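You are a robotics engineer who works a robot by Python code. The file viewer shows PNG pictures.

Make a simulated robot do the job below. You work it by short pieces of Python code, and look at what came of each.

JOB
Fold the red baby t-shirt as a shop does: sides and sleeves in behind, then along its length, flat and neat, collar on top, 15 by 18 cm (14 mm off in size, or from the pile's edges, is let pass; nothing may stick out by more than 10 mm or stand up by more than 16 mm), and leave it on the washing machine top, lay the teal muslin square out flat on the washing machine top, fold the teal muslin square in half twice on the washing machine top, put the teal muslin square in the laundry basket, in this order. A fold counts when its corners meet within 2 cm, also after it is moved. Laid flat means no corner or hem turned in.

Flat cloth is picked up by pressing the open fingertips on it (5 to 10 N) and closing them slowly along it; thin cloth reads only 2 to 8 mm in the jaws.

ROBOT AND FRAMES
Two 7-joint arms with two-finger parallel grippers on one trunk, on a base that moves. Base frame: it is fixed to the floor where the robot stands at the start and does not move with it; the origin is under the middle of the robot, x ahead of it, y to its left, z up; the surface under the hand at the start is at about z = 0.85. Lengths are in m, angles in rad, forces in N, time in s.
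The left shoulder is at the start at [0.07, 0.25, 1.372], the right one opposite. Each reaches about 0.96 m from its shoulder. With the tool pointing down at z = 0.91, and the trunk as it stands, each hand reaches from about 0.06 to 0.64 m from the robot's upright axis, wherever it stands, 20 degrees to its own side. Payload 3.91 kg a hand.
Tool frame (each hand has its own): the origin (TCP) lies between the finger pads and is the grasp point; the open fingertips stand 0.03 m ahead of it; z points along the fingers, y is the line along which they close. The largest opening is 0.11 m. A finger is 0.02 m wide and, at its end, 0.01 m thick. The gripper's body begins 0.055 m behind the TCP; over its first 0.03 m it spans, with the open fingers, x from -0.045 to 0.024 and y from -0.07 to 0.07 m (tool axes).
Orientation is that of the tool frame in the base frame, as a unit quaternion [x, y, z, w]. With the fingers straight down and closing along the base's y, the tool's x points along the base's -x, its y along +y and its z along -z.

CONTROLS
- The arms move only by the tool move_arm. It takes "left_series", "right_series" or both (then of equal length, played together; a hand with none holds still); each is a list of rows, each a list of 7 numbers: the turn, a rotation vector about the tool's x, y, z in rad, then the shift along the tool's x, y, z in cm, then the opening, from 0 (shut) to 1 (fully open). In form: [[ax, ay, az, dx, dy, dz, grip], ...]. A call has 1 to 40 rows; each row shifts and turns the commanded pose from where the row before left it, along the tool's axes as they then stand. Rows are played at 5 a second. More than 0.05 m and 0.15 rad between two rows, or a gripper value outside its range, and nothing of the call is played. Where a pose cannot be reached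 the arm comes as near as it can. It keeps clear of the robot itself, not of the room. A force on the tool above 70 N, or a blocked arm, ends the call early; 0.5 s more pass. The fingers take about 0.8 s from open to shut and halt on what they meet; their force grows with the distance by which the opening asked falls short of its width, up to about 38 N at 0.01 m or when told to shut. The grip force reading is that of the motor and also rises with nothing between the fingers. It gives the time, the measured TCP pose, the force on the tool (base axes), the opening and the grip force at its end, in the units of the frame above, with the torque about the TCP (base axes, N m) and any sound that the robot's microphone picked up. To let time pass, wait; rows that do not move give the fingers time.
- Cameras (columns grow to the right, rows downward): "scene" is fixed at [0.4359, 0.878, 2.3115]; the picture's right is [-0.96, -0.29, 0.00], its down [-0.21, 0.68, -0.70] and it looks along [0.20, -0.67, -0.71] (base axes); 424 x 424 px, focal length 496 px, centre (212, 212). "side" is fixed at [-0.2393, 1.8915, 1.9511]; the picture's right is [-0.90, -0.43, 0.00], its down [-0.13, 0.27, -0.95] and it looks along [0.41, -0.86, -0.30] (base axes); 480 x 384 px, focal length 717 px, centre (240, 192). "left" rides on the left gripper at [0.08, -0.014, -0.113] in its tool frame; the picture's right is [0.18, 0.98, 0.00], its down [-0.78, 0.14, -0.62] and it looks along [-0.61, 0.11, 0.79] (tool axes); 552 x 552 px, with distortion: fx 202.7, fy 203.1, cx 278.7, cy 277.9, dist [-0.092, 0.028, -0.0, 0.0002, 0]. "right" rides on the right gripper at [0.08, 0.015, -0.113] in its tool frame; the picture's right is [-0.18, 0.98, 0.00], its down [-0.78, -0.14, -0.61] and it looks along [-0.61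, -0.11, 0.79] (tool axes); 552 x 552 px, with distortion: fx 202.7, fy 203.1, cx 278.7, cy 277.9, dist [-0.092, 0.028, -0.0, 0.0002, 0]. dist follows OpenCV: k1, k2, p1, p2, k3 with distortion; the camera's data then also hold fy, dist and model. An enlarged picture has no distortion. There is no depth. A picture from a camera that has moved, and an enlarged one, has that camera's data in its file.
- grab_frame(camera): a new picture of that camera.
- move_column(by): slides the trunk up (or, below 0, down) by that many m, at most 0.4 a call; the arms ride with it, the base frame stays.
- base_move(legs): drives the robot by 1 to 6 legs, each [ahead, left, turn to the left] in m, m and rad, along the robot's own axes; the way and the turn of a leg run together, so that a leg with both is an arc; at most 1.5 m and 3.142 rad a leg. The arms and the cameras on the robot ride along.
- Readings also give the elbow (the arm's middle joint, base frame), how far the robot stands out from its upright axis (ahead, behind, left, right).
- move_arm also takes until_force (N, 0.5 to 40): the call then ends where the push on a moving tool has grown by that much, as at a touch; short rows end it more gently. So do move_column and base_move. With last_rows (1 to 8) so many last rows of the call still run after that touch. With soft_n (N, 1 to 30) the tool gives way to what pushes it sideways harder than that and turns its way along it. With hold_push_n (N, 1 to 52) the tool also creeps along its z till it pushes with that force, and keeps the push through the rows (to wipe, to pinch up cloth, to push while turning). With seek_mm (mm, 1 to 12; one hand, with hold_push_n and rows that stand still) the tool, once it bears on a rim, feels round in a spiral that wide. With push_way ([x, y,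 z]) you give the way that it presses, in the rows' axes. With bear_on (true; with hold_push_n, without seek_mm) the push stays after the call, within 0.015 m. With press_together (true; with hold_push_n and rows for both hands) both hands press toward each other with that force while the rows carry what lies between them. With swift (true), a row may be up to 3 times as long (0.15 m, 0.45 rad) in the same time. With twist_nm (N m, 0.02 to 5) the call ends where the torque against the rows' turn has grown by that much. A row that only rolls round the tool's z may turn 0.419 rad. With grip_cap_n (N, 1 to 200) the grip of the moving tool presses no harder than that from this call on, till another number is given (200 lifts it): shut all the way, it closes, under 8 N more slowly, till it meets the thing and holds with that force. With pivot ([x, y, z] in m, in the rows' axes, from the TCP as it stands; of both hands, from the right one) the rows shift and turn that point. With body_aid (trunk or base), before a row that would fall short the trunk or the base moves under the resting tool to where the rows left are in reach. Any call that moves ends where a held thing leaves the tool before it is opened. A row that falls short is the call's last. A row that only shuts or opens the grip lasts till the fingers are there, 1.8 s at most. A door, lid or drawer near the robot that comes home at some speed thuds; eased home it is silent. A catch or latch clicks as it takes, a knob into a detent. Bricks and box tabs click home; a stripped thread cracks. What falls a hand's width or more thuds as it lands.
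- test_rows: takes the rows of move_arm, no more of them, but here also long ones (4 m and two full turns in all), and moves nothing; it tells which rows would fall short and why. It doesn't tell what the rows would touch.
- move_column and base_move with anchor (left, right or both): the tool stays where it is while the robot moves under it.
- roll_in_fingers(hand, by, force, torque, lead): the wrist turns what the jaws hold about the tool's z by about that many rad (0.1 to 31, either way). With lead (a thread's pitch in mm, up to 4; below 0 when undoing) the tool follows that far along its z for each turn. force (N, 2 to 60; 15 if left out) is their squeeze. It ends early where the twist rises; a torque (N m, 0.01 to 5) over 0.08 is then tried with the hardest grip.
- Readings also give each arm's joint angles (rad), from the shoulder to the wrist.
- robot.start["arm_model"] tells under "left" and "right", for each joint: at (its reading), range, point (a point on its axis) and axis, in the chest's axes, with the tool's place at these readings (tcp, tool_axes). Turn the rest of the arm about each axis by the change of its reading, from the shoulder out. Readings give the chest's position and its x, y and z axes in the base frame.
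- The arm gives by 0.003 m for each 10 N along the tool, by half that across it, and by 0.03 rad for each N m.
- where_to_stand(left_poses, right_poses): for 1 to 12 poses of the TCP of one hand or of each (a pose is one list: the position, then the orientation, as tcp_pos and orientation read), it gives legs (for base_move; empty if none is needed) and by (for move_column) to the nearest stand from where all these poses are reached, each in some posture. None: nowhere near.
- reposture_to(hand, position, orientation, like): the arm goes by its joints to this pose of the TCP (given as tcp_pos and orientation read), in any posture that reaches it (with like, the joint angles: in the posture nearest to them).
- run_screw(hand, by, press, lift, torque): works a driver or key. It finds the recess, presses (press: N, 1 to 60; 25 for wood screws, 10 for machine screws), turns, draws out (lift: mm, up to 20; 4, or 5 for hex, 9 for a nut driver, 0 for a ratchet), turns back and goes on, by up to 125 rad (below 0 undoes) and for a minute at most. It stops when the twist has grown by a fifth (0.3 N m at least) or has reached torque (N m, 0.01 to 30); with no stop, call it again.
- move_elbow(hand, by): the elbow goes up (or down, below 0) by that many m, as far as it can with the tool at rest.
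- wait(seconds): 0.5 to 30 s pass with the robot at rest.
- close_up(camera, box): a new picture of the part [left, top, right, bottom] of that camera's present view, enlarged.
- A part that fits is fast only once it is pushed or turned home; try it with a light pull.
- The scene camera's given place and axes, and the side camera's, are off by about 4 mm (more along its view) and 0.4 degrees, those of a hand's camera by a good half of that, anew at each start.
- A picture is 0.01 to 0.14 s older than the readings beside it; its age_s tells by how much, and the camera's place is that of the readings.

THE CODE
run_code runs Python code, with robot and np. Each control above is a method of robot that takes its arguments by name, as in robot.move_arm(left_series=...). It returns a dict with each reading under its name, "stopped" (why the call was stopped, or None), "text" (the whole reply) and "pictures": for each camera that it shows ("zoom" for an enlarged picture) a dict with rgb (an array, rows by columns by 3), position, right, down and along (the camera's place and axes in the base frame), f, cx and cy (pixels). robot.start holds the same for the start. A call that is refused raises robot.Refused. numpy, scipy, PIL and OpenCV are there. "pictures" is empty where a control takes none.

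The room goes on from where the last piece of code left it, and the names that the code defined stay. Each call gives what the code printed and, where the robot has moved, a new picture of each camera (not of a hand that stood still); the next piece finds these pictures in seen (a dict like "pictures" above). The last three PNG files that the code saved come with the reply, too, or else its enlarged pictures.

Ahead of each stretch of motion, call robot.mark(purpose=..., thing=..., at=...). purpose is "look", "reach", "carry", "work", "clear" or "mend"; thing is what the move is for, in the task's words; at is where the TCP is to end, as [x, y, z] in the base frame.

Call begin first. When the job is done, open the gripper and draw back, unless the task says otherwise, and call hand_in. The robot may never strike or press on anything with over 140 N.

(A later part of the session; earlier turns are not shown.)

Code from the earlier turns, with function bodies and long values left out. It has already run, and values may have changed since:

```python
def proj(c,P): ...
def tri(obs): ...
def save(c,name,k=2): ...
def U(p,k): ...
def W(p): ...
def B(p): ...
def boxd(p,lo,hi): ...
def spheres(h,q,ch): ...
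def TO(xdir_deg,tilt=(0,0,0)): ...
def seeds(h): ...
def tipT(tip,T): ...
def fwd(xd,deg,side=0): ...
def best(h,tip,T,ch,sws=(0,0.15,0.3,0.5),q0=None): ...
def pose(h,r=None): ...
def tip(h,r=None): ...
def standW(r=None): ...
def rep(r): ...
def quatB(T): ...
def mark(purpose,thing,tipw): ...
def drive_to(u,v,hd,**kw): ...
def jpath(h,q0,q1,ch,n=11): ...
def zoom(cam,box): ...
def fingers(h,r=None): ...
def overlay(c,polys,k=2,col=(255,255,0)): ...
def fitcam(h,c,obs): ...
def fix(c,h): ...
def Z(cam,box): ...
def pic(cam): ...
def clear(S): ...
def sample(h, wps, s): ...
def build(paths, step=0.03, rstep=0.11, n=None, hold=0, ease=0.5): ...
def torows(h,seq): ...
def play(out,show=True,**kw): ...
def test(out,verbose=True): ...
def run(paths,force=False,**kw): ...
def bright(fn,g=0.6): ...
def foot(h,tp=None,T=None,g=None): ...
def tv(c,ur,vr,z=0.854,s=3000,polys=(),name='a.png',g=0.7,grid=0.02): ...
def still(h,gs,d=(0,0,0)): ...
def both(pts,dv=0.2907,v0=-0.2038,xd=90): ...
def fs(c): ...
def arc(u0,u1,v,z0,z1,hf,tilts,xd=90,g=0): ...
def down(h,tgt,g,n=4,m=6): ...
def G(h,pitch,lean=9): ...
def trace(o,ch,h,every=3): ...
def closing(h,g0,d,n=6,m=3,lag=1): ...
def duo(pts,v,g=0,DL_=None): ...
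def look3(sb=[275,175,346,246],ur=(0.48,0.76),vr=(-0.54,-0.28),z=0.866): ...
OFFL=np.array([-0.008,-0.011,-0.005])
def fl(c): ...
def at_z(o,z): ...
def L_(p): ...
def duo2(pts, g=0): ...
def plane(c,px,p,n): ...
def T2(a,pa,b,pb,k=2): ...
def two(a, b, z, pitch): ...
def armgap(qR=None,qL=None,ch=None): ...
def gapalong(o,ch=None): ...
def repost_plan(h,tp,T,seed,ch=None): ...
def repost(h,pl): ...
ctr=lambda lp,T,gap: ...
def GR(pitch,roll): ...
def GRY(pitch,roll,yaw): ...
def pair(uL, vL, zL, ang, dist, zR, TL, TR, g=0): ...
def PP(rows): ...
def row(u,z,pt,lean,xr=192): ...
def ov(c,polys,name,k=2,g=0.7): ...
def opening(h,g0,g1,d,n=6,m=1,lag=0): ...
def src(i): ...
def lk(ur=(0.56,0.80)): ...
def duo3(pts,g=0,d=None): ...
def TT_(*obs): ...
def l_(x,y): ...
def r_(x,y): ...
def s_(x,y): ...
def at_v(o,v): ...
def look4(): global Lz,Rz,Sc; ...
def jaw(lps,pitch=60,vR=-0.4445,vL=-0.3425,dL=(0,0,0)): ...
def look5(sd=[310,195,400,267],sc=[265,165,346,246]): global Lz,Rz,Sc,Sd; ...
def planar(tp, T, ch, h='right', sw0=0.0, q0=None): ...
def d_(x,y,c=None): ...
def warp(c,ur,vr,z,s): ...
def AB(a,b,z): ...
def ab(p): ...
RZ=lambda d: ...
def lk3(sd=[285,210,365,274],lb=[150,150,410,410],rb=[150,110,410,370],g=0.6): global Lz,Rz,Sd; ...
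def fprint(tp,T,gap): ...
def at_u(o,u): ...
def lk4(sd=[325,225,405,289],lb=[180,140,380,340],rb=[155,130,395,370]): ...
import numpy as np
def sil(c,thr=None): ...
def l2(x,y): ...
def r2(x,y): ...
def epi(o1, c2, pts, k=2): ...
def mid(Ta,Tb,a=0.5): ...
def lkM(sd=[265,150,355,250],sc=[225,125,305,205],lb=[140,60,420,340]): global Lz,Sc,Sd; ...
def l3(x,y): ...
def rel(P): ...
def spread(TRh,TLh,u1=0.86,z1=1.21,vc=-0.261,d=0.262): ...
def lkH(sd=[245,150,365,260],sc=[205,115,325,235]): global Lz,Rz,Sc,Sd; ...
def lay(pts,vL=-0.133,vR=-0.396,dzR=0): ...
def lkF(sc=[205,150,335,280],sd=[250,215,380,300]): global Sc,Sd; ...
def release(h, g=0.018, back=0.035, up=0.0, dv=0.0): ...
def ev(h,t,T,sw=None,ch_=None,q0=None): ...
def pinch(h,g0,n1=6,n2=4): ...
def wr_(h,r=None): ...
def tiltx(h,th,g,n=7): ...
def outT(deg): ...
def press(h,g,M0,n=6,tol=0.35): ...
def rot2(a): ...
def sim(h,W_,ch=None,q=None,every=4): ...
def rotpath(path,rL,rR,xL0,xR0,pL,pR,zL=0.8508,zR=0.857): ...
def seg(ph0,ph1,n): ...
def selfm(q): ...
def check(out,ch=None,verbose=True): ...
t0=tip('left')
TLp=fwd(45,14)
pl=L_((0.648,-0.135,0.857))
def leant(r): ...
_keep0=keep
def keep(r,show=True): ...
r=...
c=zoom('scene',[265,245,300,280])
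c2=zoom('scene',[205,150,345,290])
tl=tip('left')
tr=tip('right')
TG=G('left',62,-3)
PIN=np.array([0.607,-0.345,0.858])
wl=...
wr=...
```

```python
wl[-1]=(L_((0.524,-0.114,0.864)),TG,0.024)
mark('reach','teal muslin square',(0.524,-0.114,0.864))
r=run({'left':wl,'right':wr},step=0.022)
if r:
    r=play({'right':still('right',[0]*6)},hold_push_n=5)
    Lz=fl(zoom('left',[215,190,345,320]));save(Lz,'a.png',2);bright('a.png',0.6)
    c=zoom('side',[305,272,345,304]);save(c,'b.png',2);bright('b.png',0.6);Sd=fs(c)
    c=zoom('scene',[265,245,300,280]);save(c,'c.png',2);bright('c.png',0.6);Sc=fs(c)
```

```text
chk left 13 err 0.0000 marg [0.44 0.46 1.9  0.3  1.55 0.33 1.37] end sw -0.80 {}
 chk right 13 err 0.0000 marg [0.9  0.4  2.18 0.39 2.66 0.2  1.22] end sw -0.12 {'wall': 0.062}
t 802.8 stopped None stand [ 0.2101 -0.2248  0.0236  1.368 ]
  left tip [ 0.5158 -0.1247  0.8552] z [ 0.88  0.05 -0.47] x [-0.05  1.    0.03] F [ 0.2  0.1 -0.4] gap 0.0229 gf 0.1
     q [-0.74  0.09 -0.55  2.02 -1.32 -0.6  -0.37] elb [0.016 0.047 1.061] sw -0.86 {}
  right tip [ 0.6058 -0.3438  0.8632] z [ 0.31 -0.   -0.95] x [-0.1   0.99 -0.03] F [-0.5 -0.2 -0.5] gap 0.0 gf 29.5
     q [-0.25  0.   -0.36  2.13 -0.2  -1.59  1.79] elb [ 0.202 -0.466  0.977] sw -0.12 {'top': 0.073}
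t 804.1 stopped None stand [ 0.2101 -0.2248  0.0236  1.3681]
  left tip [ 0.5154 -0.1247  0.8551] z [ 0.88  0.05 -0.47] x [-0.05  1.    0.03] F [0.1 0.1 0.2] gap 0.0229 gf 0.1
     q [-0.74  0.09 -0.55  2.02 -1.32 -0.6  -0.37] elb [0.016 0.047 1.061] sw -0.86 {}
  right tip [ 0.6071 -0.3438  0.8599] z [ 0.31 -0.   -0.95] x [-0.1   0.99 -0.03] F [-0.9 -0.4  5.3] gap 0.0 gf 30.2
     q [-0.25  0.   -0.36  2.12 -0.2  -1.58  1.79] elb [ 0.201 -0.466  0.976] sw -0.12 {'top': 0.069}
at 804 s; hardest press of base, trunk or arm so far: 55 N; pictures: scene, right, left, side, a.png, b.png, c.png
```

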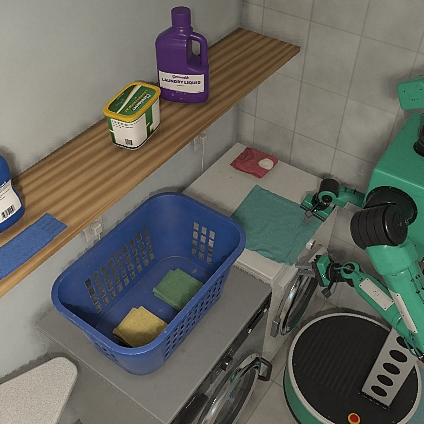

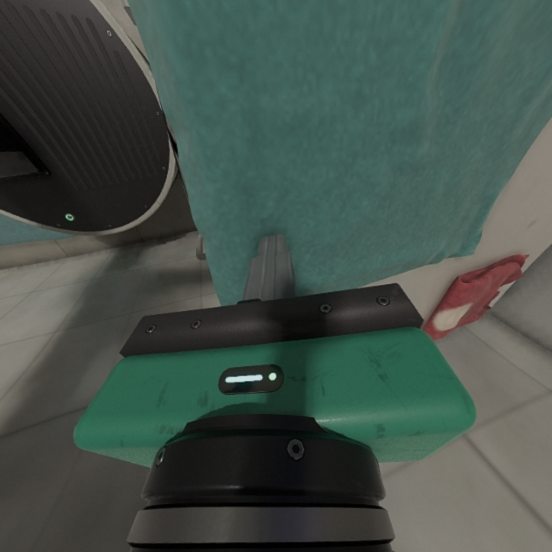

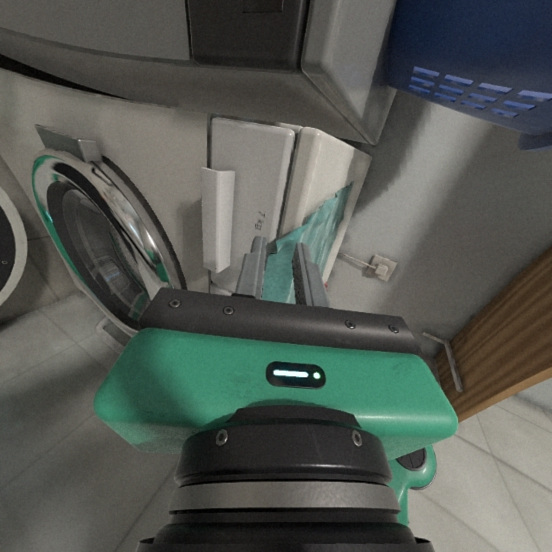

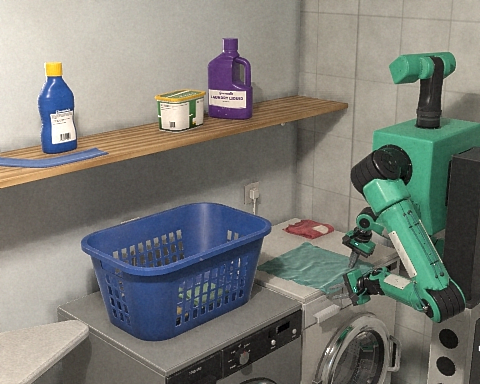

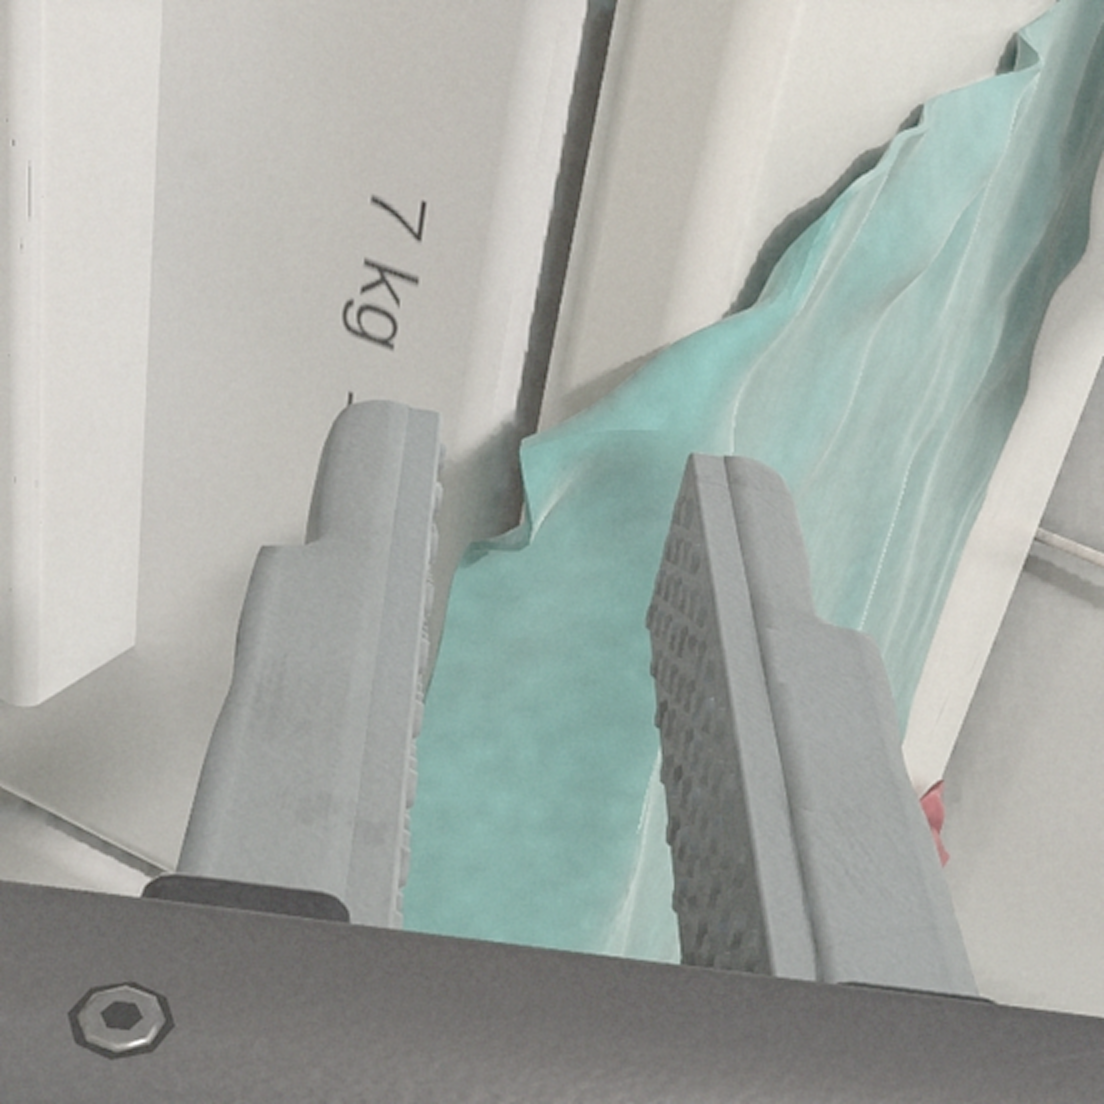

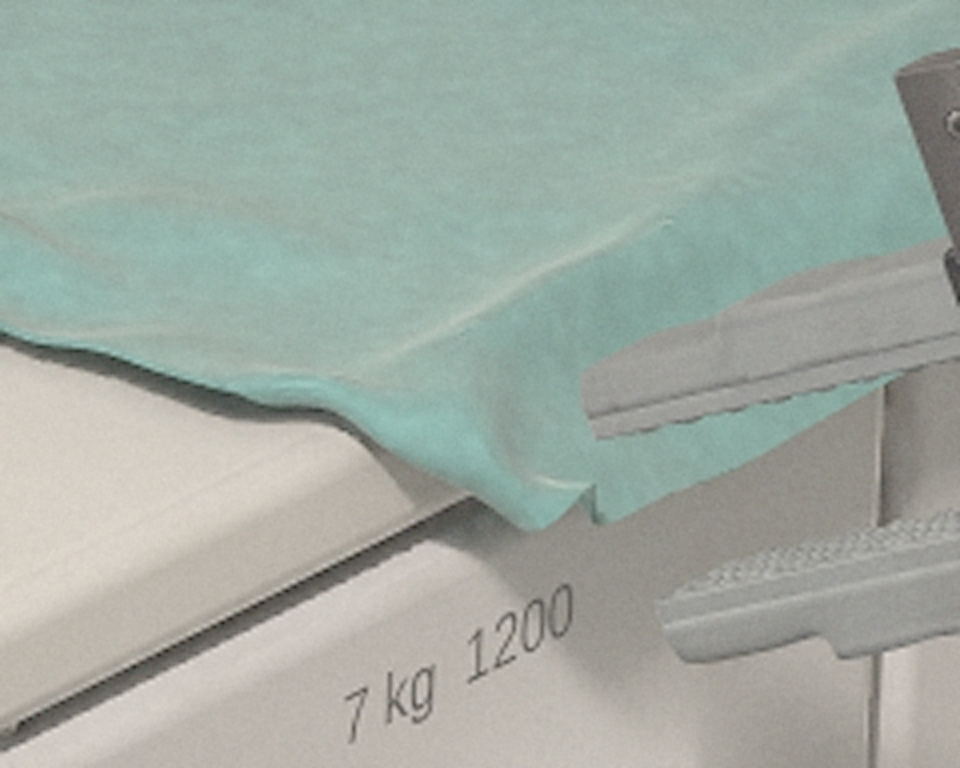

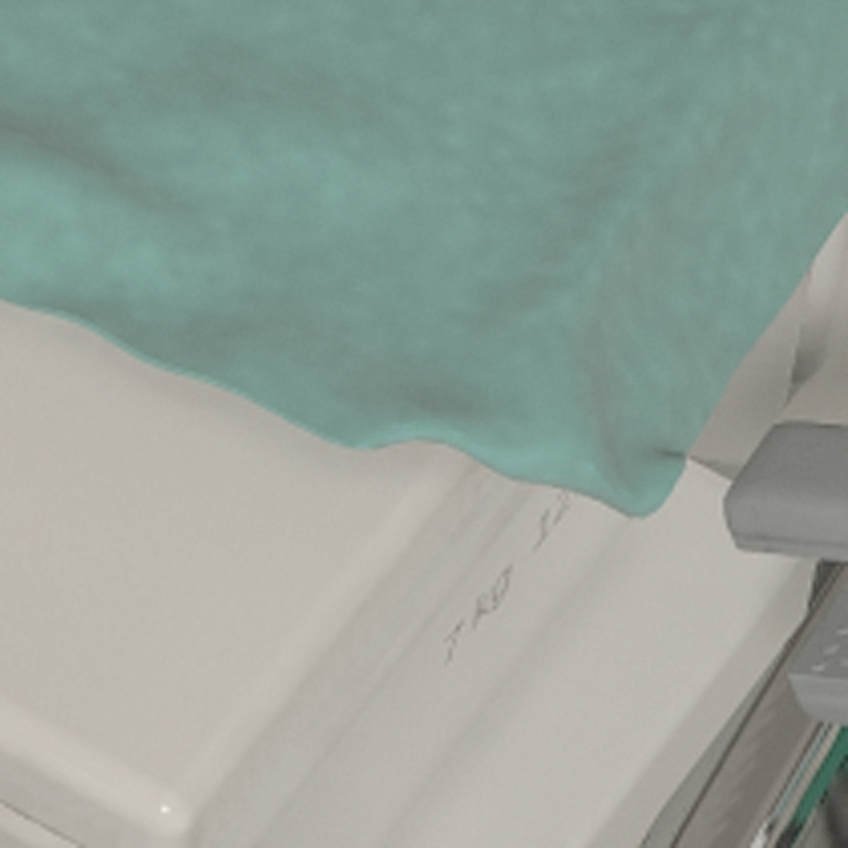

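```python
for nm,a,b,c in [('corner',(640,517),(535,530),(522,440)),('crest',(684,456),(593,483),(531,540)),('valley',None,(602,525),(460,565))]:
    print(nm,TT_(d_(*b),l2(*c)), TT_(s_(*a),l2(*c)) if a else '')
print(pose('left')[1].round(3))
```

```text
corner (array([ 0.5352, -0.1125,  0.8492]), array([3., 3.])) (array([ 0.5414, -0.115 ,  0.8487]), array([1.5, 1.5]))
crest (array([ 0.5309, -0.1205,  0.8549]), array([2.5, 2.5])) (array([ 0.5405, -0.1259,  0.8527]), array([1.1, 1.1]))
valley (array([ 0.5358, -0.1296,  0.8442]), array([3.2, 3.2])) 
[[-0.046  0.474  0.879]
 [ 0.999 -0.001  0.052]
 [ 0.025  0.88  -0.474]]
at 804 s; hardest press of base, trunk or arm so far: 55 N; pictures: none, as the robot has not moved
```

```python
def rel(h,lpix,cam,cpix,refs):
    # refs: [(tool xyz from tip, pixel in cam (x2))]
    t=tip(h);T=pose(h)[1];off=(-OFFL if h=='left' else 0*OFFL)
    d=np.mean([np.array(U(px,2))-np.array(proj(cam,B(t+off+T@np.array(l)))).ravel()[:2] for l,px in refs],0)
    P,e=tri([l2(*lpix) if h=='left' else r2(*lpix),(cam,*(np.array(U(cpix,2))-d))])
    P=W(P)-off;return P.round(4),(T.T@(P-t)*1000).round(1),np.round(np.array(e)*1000,1)
g=0.0229
refs=[((0.009,-g/2,0),(657,598)),((0.009,g/2,0),(597,437))]
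for nm,b,c in [('corner',(535,530),(522,440)),('crest',(593,483),(531,540)),('valley',(602,525),(460,565))]:
    print(nm,rel('left',c,Sd,b,refs))
```

```text
corner (array([ 0.5445, -0.1326,  0.8386]), array([-9.6, -0.7, 32.9]), array([1., 1.]))
crest (array([ 0.5419, -0.1429,  0.8434]), array([-19.7,   2.3,  27.9]), array([0.8, 0.8]))
valley (array([ 0.5479, -0.1534,  0.8316]), array([-30.7,  -5.3,  38.2]), array([1.3, 1.3]))
at 804 s; hardest press of base, trunk or arm so far: 55 N; pictures: none, as the robot has not moved
```

```python
def lowp(T,p,g):
    up=T[:,1]*np.sign(T[2,1]);return (np.array(p,float)+up*g/2,T,g)
vC=-0.131
mark('reach','teal muslin square',(0.56,-0.12,0.852))
r=run({'left':[lowp(TG,(0.528,vC,0.831),0.029),lowp(TG,(0.549,vC,0.830),0.030),lowp(TG,(0.553,vC,0.838),0.022),lowp(TG,(0.553,vC,0.846),0.012)]},step=0.006,hold=1)
Lz=fl(zoom('left',[230,205,330,305]));save(Lz,'a.png',2);bright('a.png',0.6)
c=zoom('side',[310,276,340,300]);save(c,'b.png',2);bright('b.png',0.6);Sd=fs(c)
c=zoom('scene',[275,250,305,280]);save(c,'c.png',2);bright('c.png',0.6);Sc=fs(c)
```

```text
chk left 12 err 0.0000 marg [0.43 0.45 2.02 0.5  1.54 1.39 2.54] end sw -0.67 {}
t 806.9 stopped None stand [ 0.2101 -0.2248  0.0236  1.3681]
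  left tip [ 0.556  -0.131   0.8517] z [ 0.88  0.05 -0.47] x [-0.04  1.    0.02] F [0.4 0.  0.1] gap 0.0119 gf 0.1
     q [-0.64  0.06 -0.54  1.98 -1.23 -0.61 -0.46] elb [0.047 0.036 1.037] sw -0.68 {}
  right tip [ 0.6071 -0.3438  0.8599] z [ 0.31 -0.   -0.95] x [-0.1   0.99 -0.03] F [-1.4 -0.5  5.4] gap 0.0 gf 29.2
     q [-0.25  0.   -0.36  2.12 -0.2  -1.58  1.79] elb [ 0.201 -0.466  0.976] sw -0.12 {'top': 0.069}
at 807 s; hardest press of base, trunk or arm so far: 55 N; pictures: scene, left, side, a.png, b.png, c.png
```

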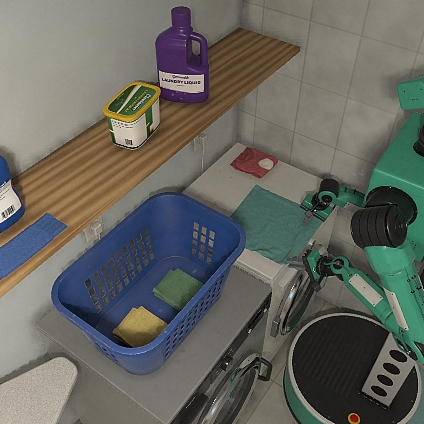

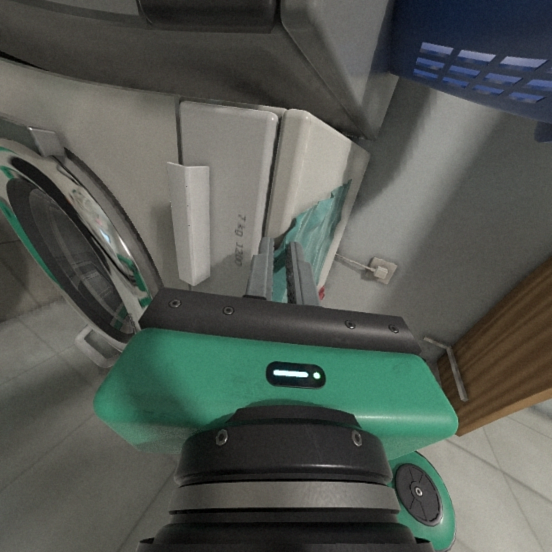

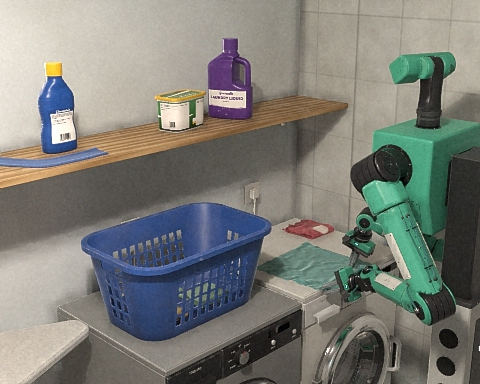

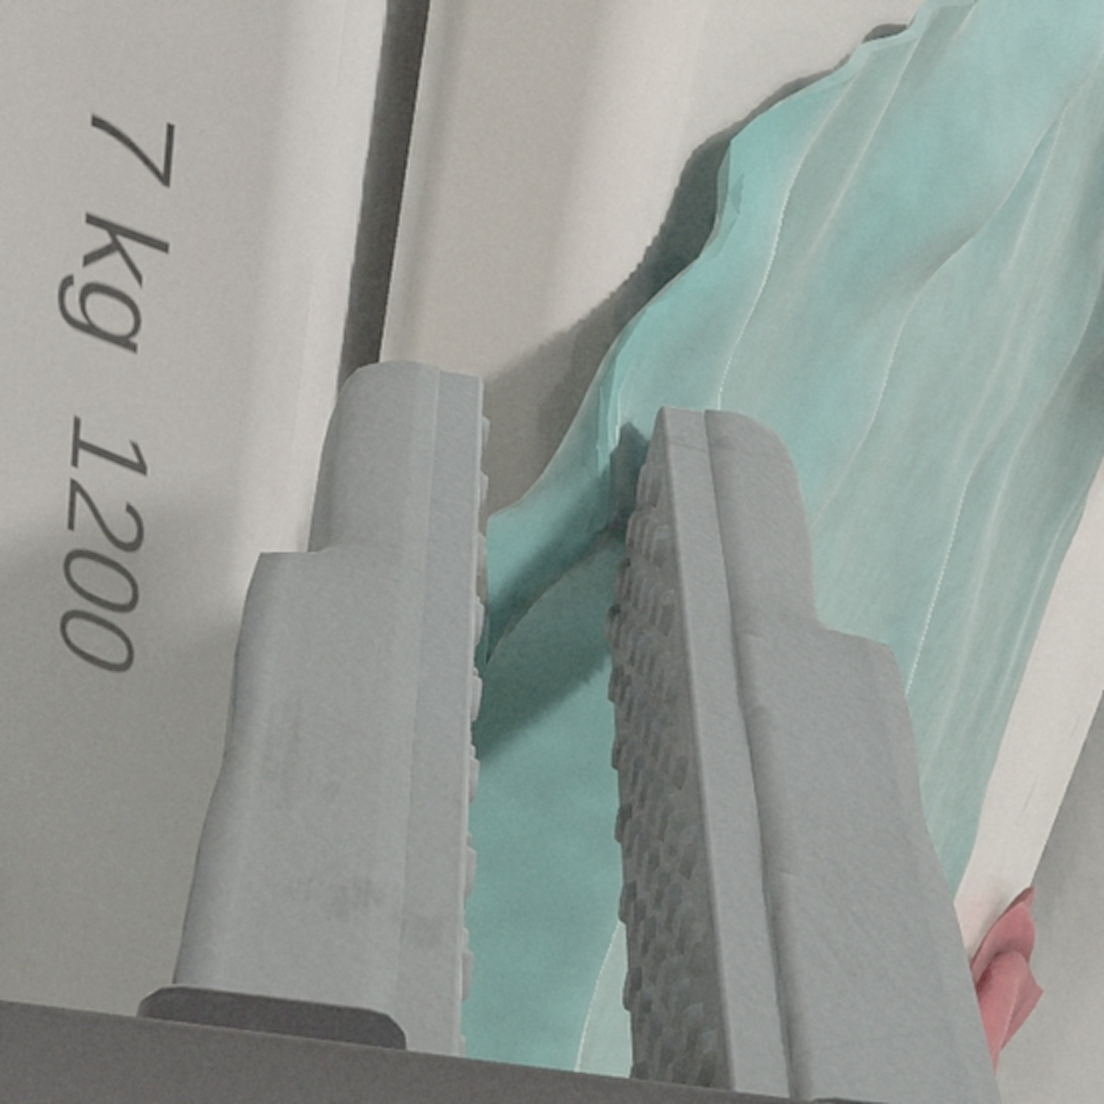

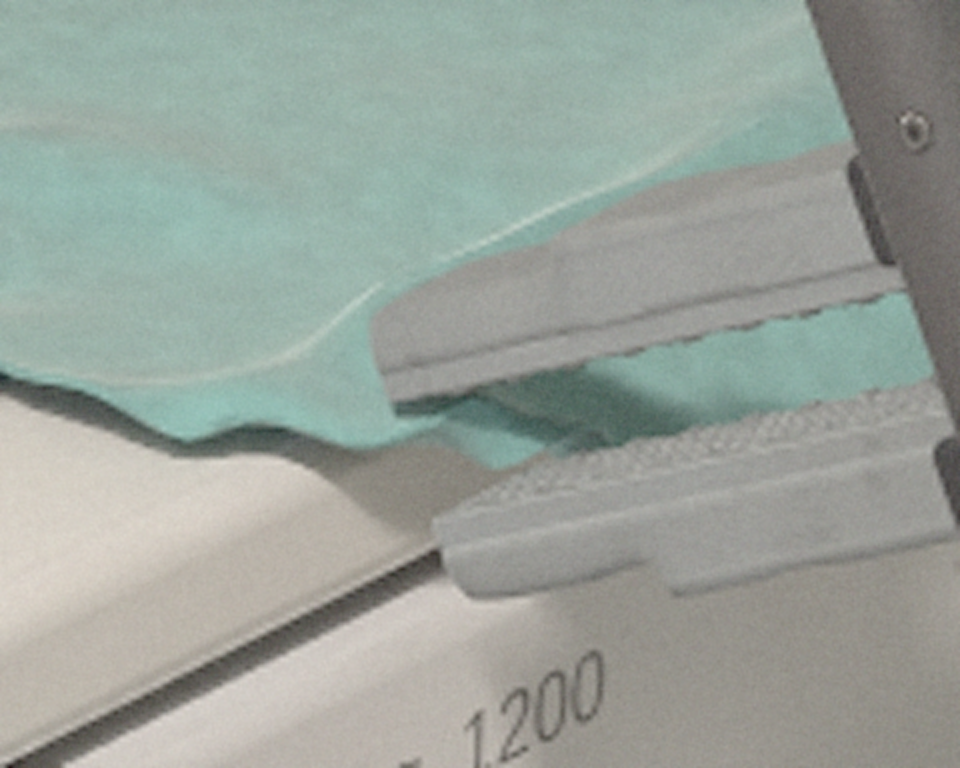

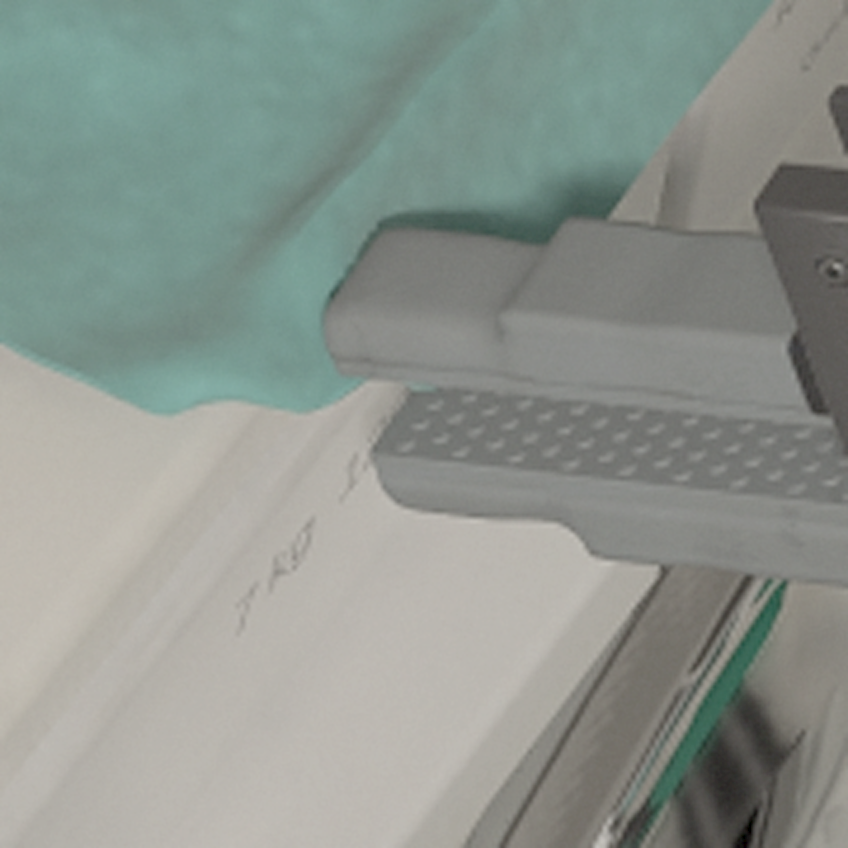

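```python
g=0.0119
print(rel('left',(490,515),Sd,(497,468),[((0.009,-g/2,0),(435,520)),((0.009,g/2,0),(395,413))]))
vC=-0.134
r=run({'left':[lowp(TG,(0.549,-0.132,0.836),0.022),lowp(TG,(0.549,vC,0.824),0.032),lowp(TG,(0.558,vC,0.822),0.036)]},step=0.006,hold=2)
Lz=fl(zoom('left',[225,200,335,310]));save(Lz,'a.png',2);bright('a.png',0.6)
c=zoom('side',[310,278,340,302]);save(c,'b.png',2);bright('b.png',0.6);Sd=fs(c)
c=zoom('scene',[275,250,305,280]);save(c,'c.png',2);bright('c.png',0.6);Sc=fs(c)
```

```text
(array([ 0.552 , -0.1319,  0.8502]), array([-0.8, -3.2, -2.9]), array([0.6, 0.6]))
 chk left 7 err 0.0000 marg [0.52 0.44 2.03 0.55 1.61 1.4  2.55] end sw -0.63 {'top': 0.067}
t 808.4 stopped None stand [ 0.2101 -0.2248  0.0236  1.3681]
  left tip [ 0.5661 -0.1346  0.8375] z [ 0.88  0.06 -0.47] x [-0.05  1.    0.03] F [0.2 0.1 0.3] gap 0.0357 gf 0.1
     q [-0.61  0.04 -0.53  1.92 -1.26 -0.6  -0.42] elb [0.057 0.028 1.03 ] sw -0.66 {'top': 0.07}
  right tip [ 0.6071 -0.3438  0.8599] z [ 0.31 -0.   -0.95] x [-0.1   0.99 -0.03] F [-1.1 -0.3  5.1] gap 0.0 gf 29.5
     q [-0.25  0.   -0.36  2.12 -0.2  -1.58  1.79] elb [ 0.201 -0.466  0.976] sw -0.12 {'top': 0.069}
at 808 s; hardest press of base, trunk or arm so far: 55 N; pictures: scene, left, side, a.png, b.png, c.png
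```

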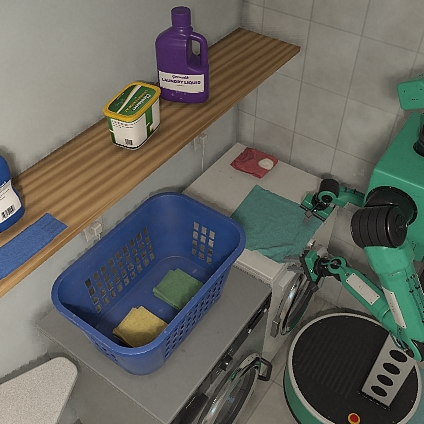

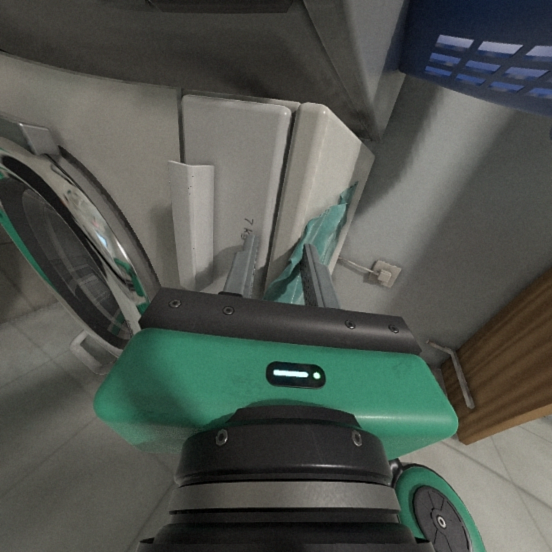

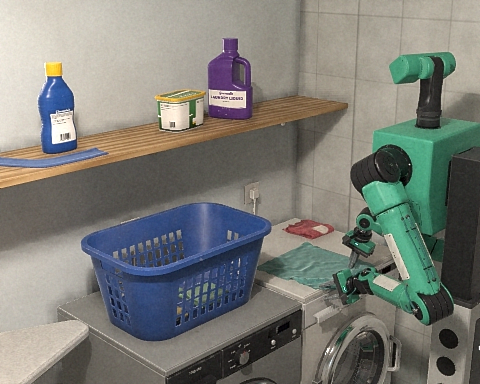

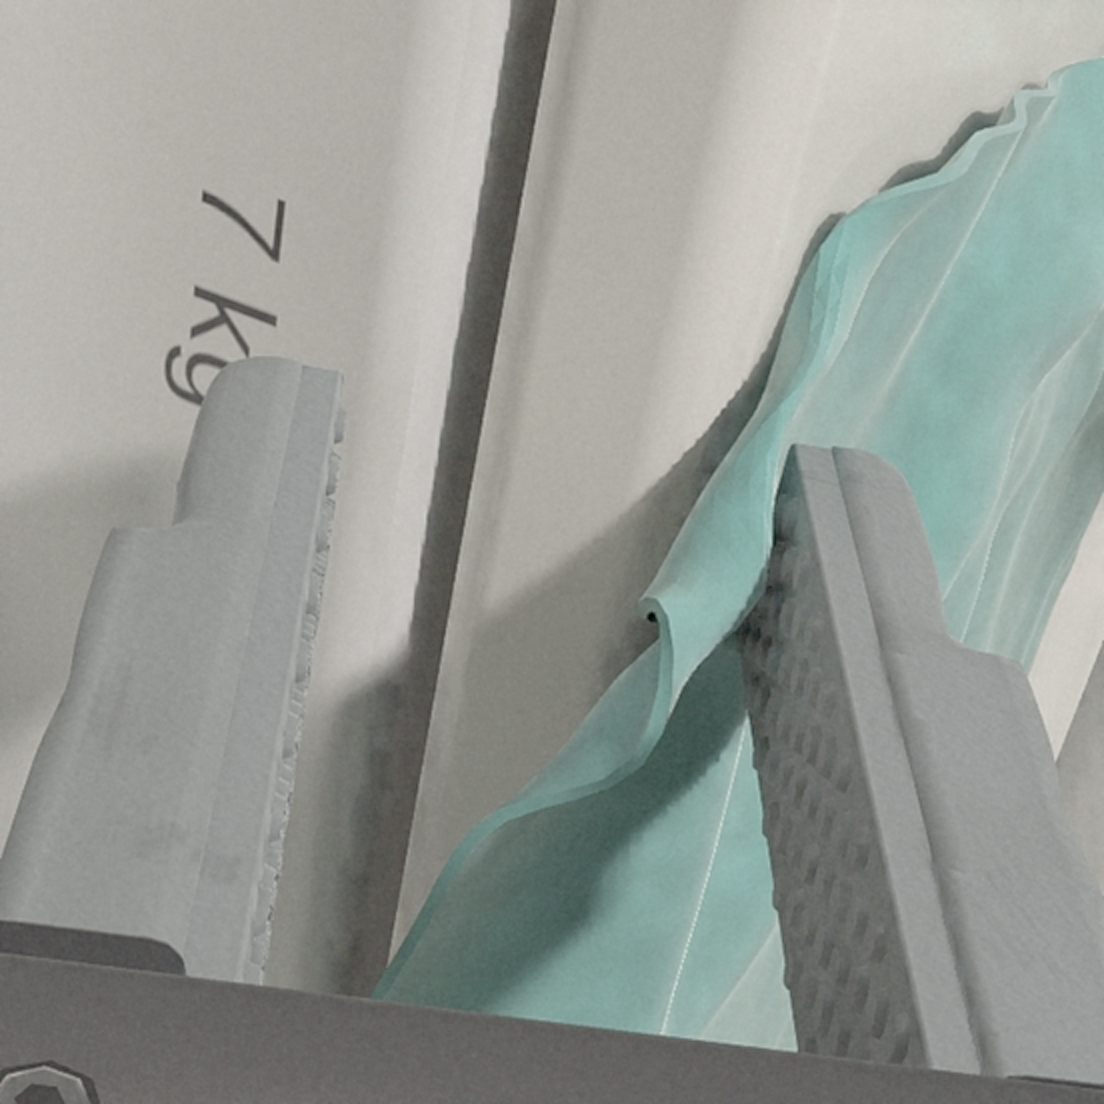

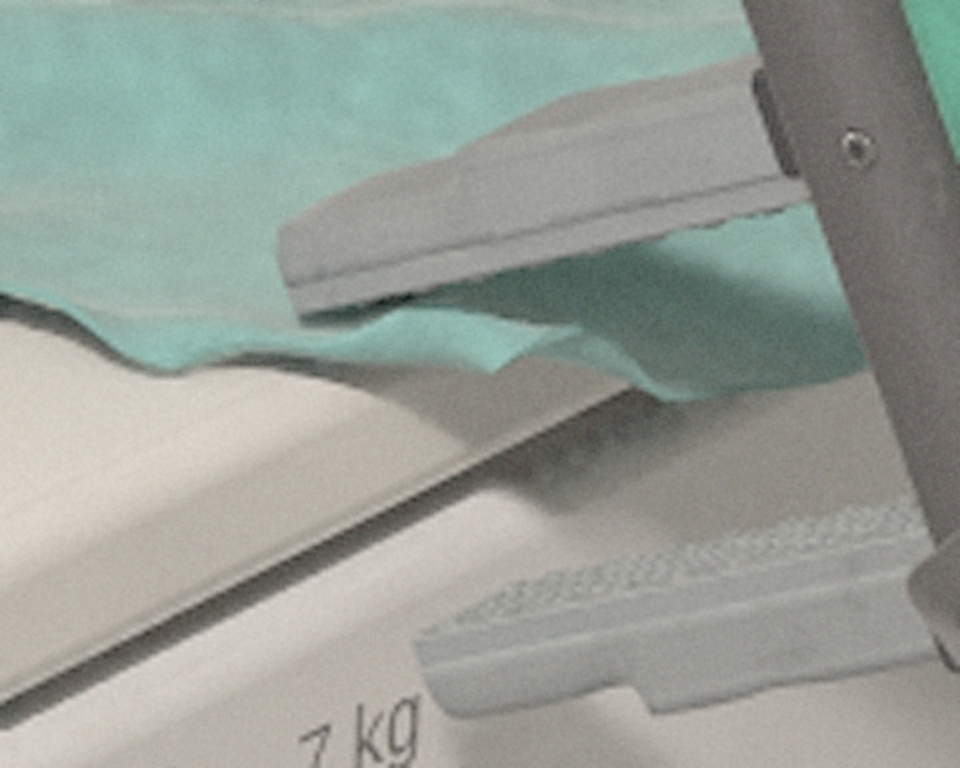

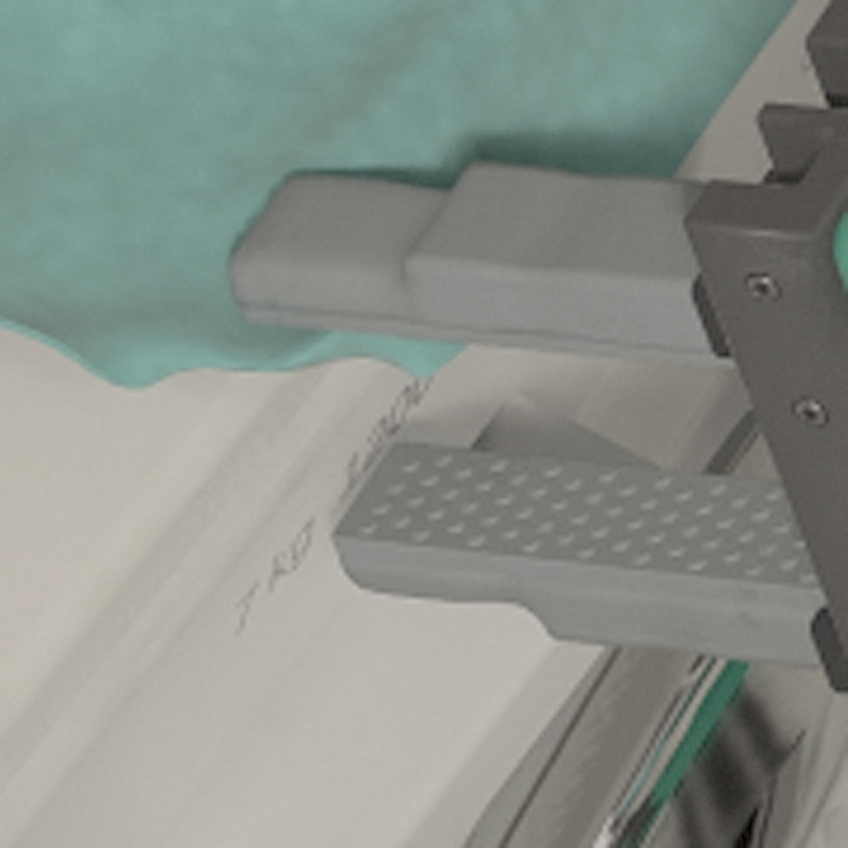

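```python
g=0.0357;refs=[((0.009,-g/2,0),(413,637)),((0.009,g/2,0),(302,320))]
for nm,b,c in [('corner',(492,372),(652,600)),('crest',(578,327),(652,760)),('valley',(670,400),(478,828)),('hemL',(165,372),(835,218))]:
    print(nm,rel('left',c,Sd,b,refs))
c=zoom('left',[265,252,301,288]);save(c,'a.png',2);bright('a.png',0.7)
```

```text
corner (array([ 0.5514, -0.1308,  0.8542]), array([  5. ,   7.9, -20.5]), array([0.6, 0.6]))
crest (array([ 0.5466, -0.14  ,  0.8585]), array([ -3.8,   9.4, -27.3]), array([0.9, 0.9]))
valley (array([ 0.5389, -0.1468,  0.8495]), array([-10.4,  -2.1, -30.3]), array([0.5, 0.5]))
hemL (array([ 0.5802, -0.1092,  0.852 ]), array([25. , 19.4,  7.2]), array([0.6, 0.6]))
at 808 s; hardest press of base, trunk or arm so far: 55 N; pictures: a.png
```

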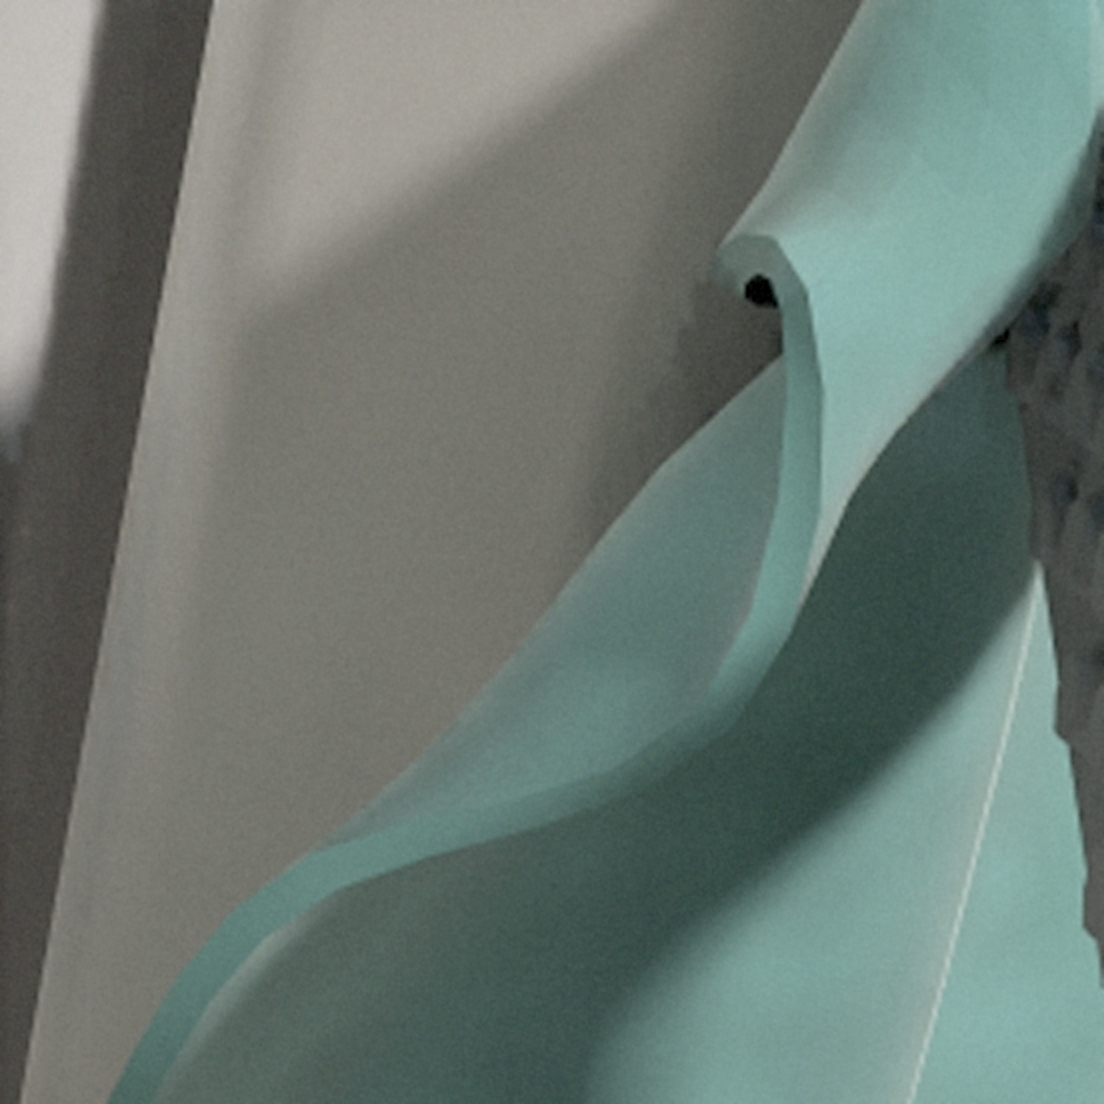

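```python
vC=-0.139
mark('work','teal muslin square',(0.567,-0.128,0.859))
r=run({'left':[lowp(TG,(0.5595,-0.137,0.836),0.022),lowp(TG,(0.559,vC,0.847),0.011),lowp(TG,(0.559,vC,0.852),0.0045)]},step=0.005,hold=2)
def lk3(lb=[235,215,325,305],sb=[310,276,340,300],cb=[275,250,305,280]):
    global Lz,Sd,Sc
    Lz=fl(zoom('left',lb));save(Lz,'a.png',2);bright('a.png',0.6)
    c=zoom('side',sb);save(c,'b.png',2);bright('b.png',0.6);Sd=fs(c)
    c=zoom('scene',cb);save(c,'c.png',2);bright('c.png',0.6);Sc=fs(c)
lk3()
```

```text
chk left 7 err 0.0000 marg [0.53 0.44 2.02 0.54 1.63 1.38 2.52] end sw -0.67 {'top': 0.069}
t 809.9 stopped None stand [ 0.2101 -0.2248  0.0236  1.3681]
  left tip [ 0.5602 -0.1388  0.8545] z [ 0.88  0.05 -0.47] x [-0.04  1.    0.03] F [ 0.2  0.3 -0.2] gap 0.0041 gf 0.5
     q [-0.62  0.04 -0.55  1.98 -1.21 -0.62 -0.49] elb [0.051 0.03  1.034] sw -0.67 {}
  right tip [ 0.6072 -0.3437  0.8599] z [ 0.31 -0.   -0.95] x [-0.1   0.99 -0.03] F [-1.4 -0.4  5.3] gap 0.0 gf 29.1
     q [-0.25  0.   -0.36  2.12 -0.2  -1.58  1.79] elb [ 0.201 -0.466  0.976] sw -0.12 {'top': 0.069}
at 810 s; hardest press of base, trunk or arm so far: 55 N; pictures: scene, left, side, a.png, b.png, c.png
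```

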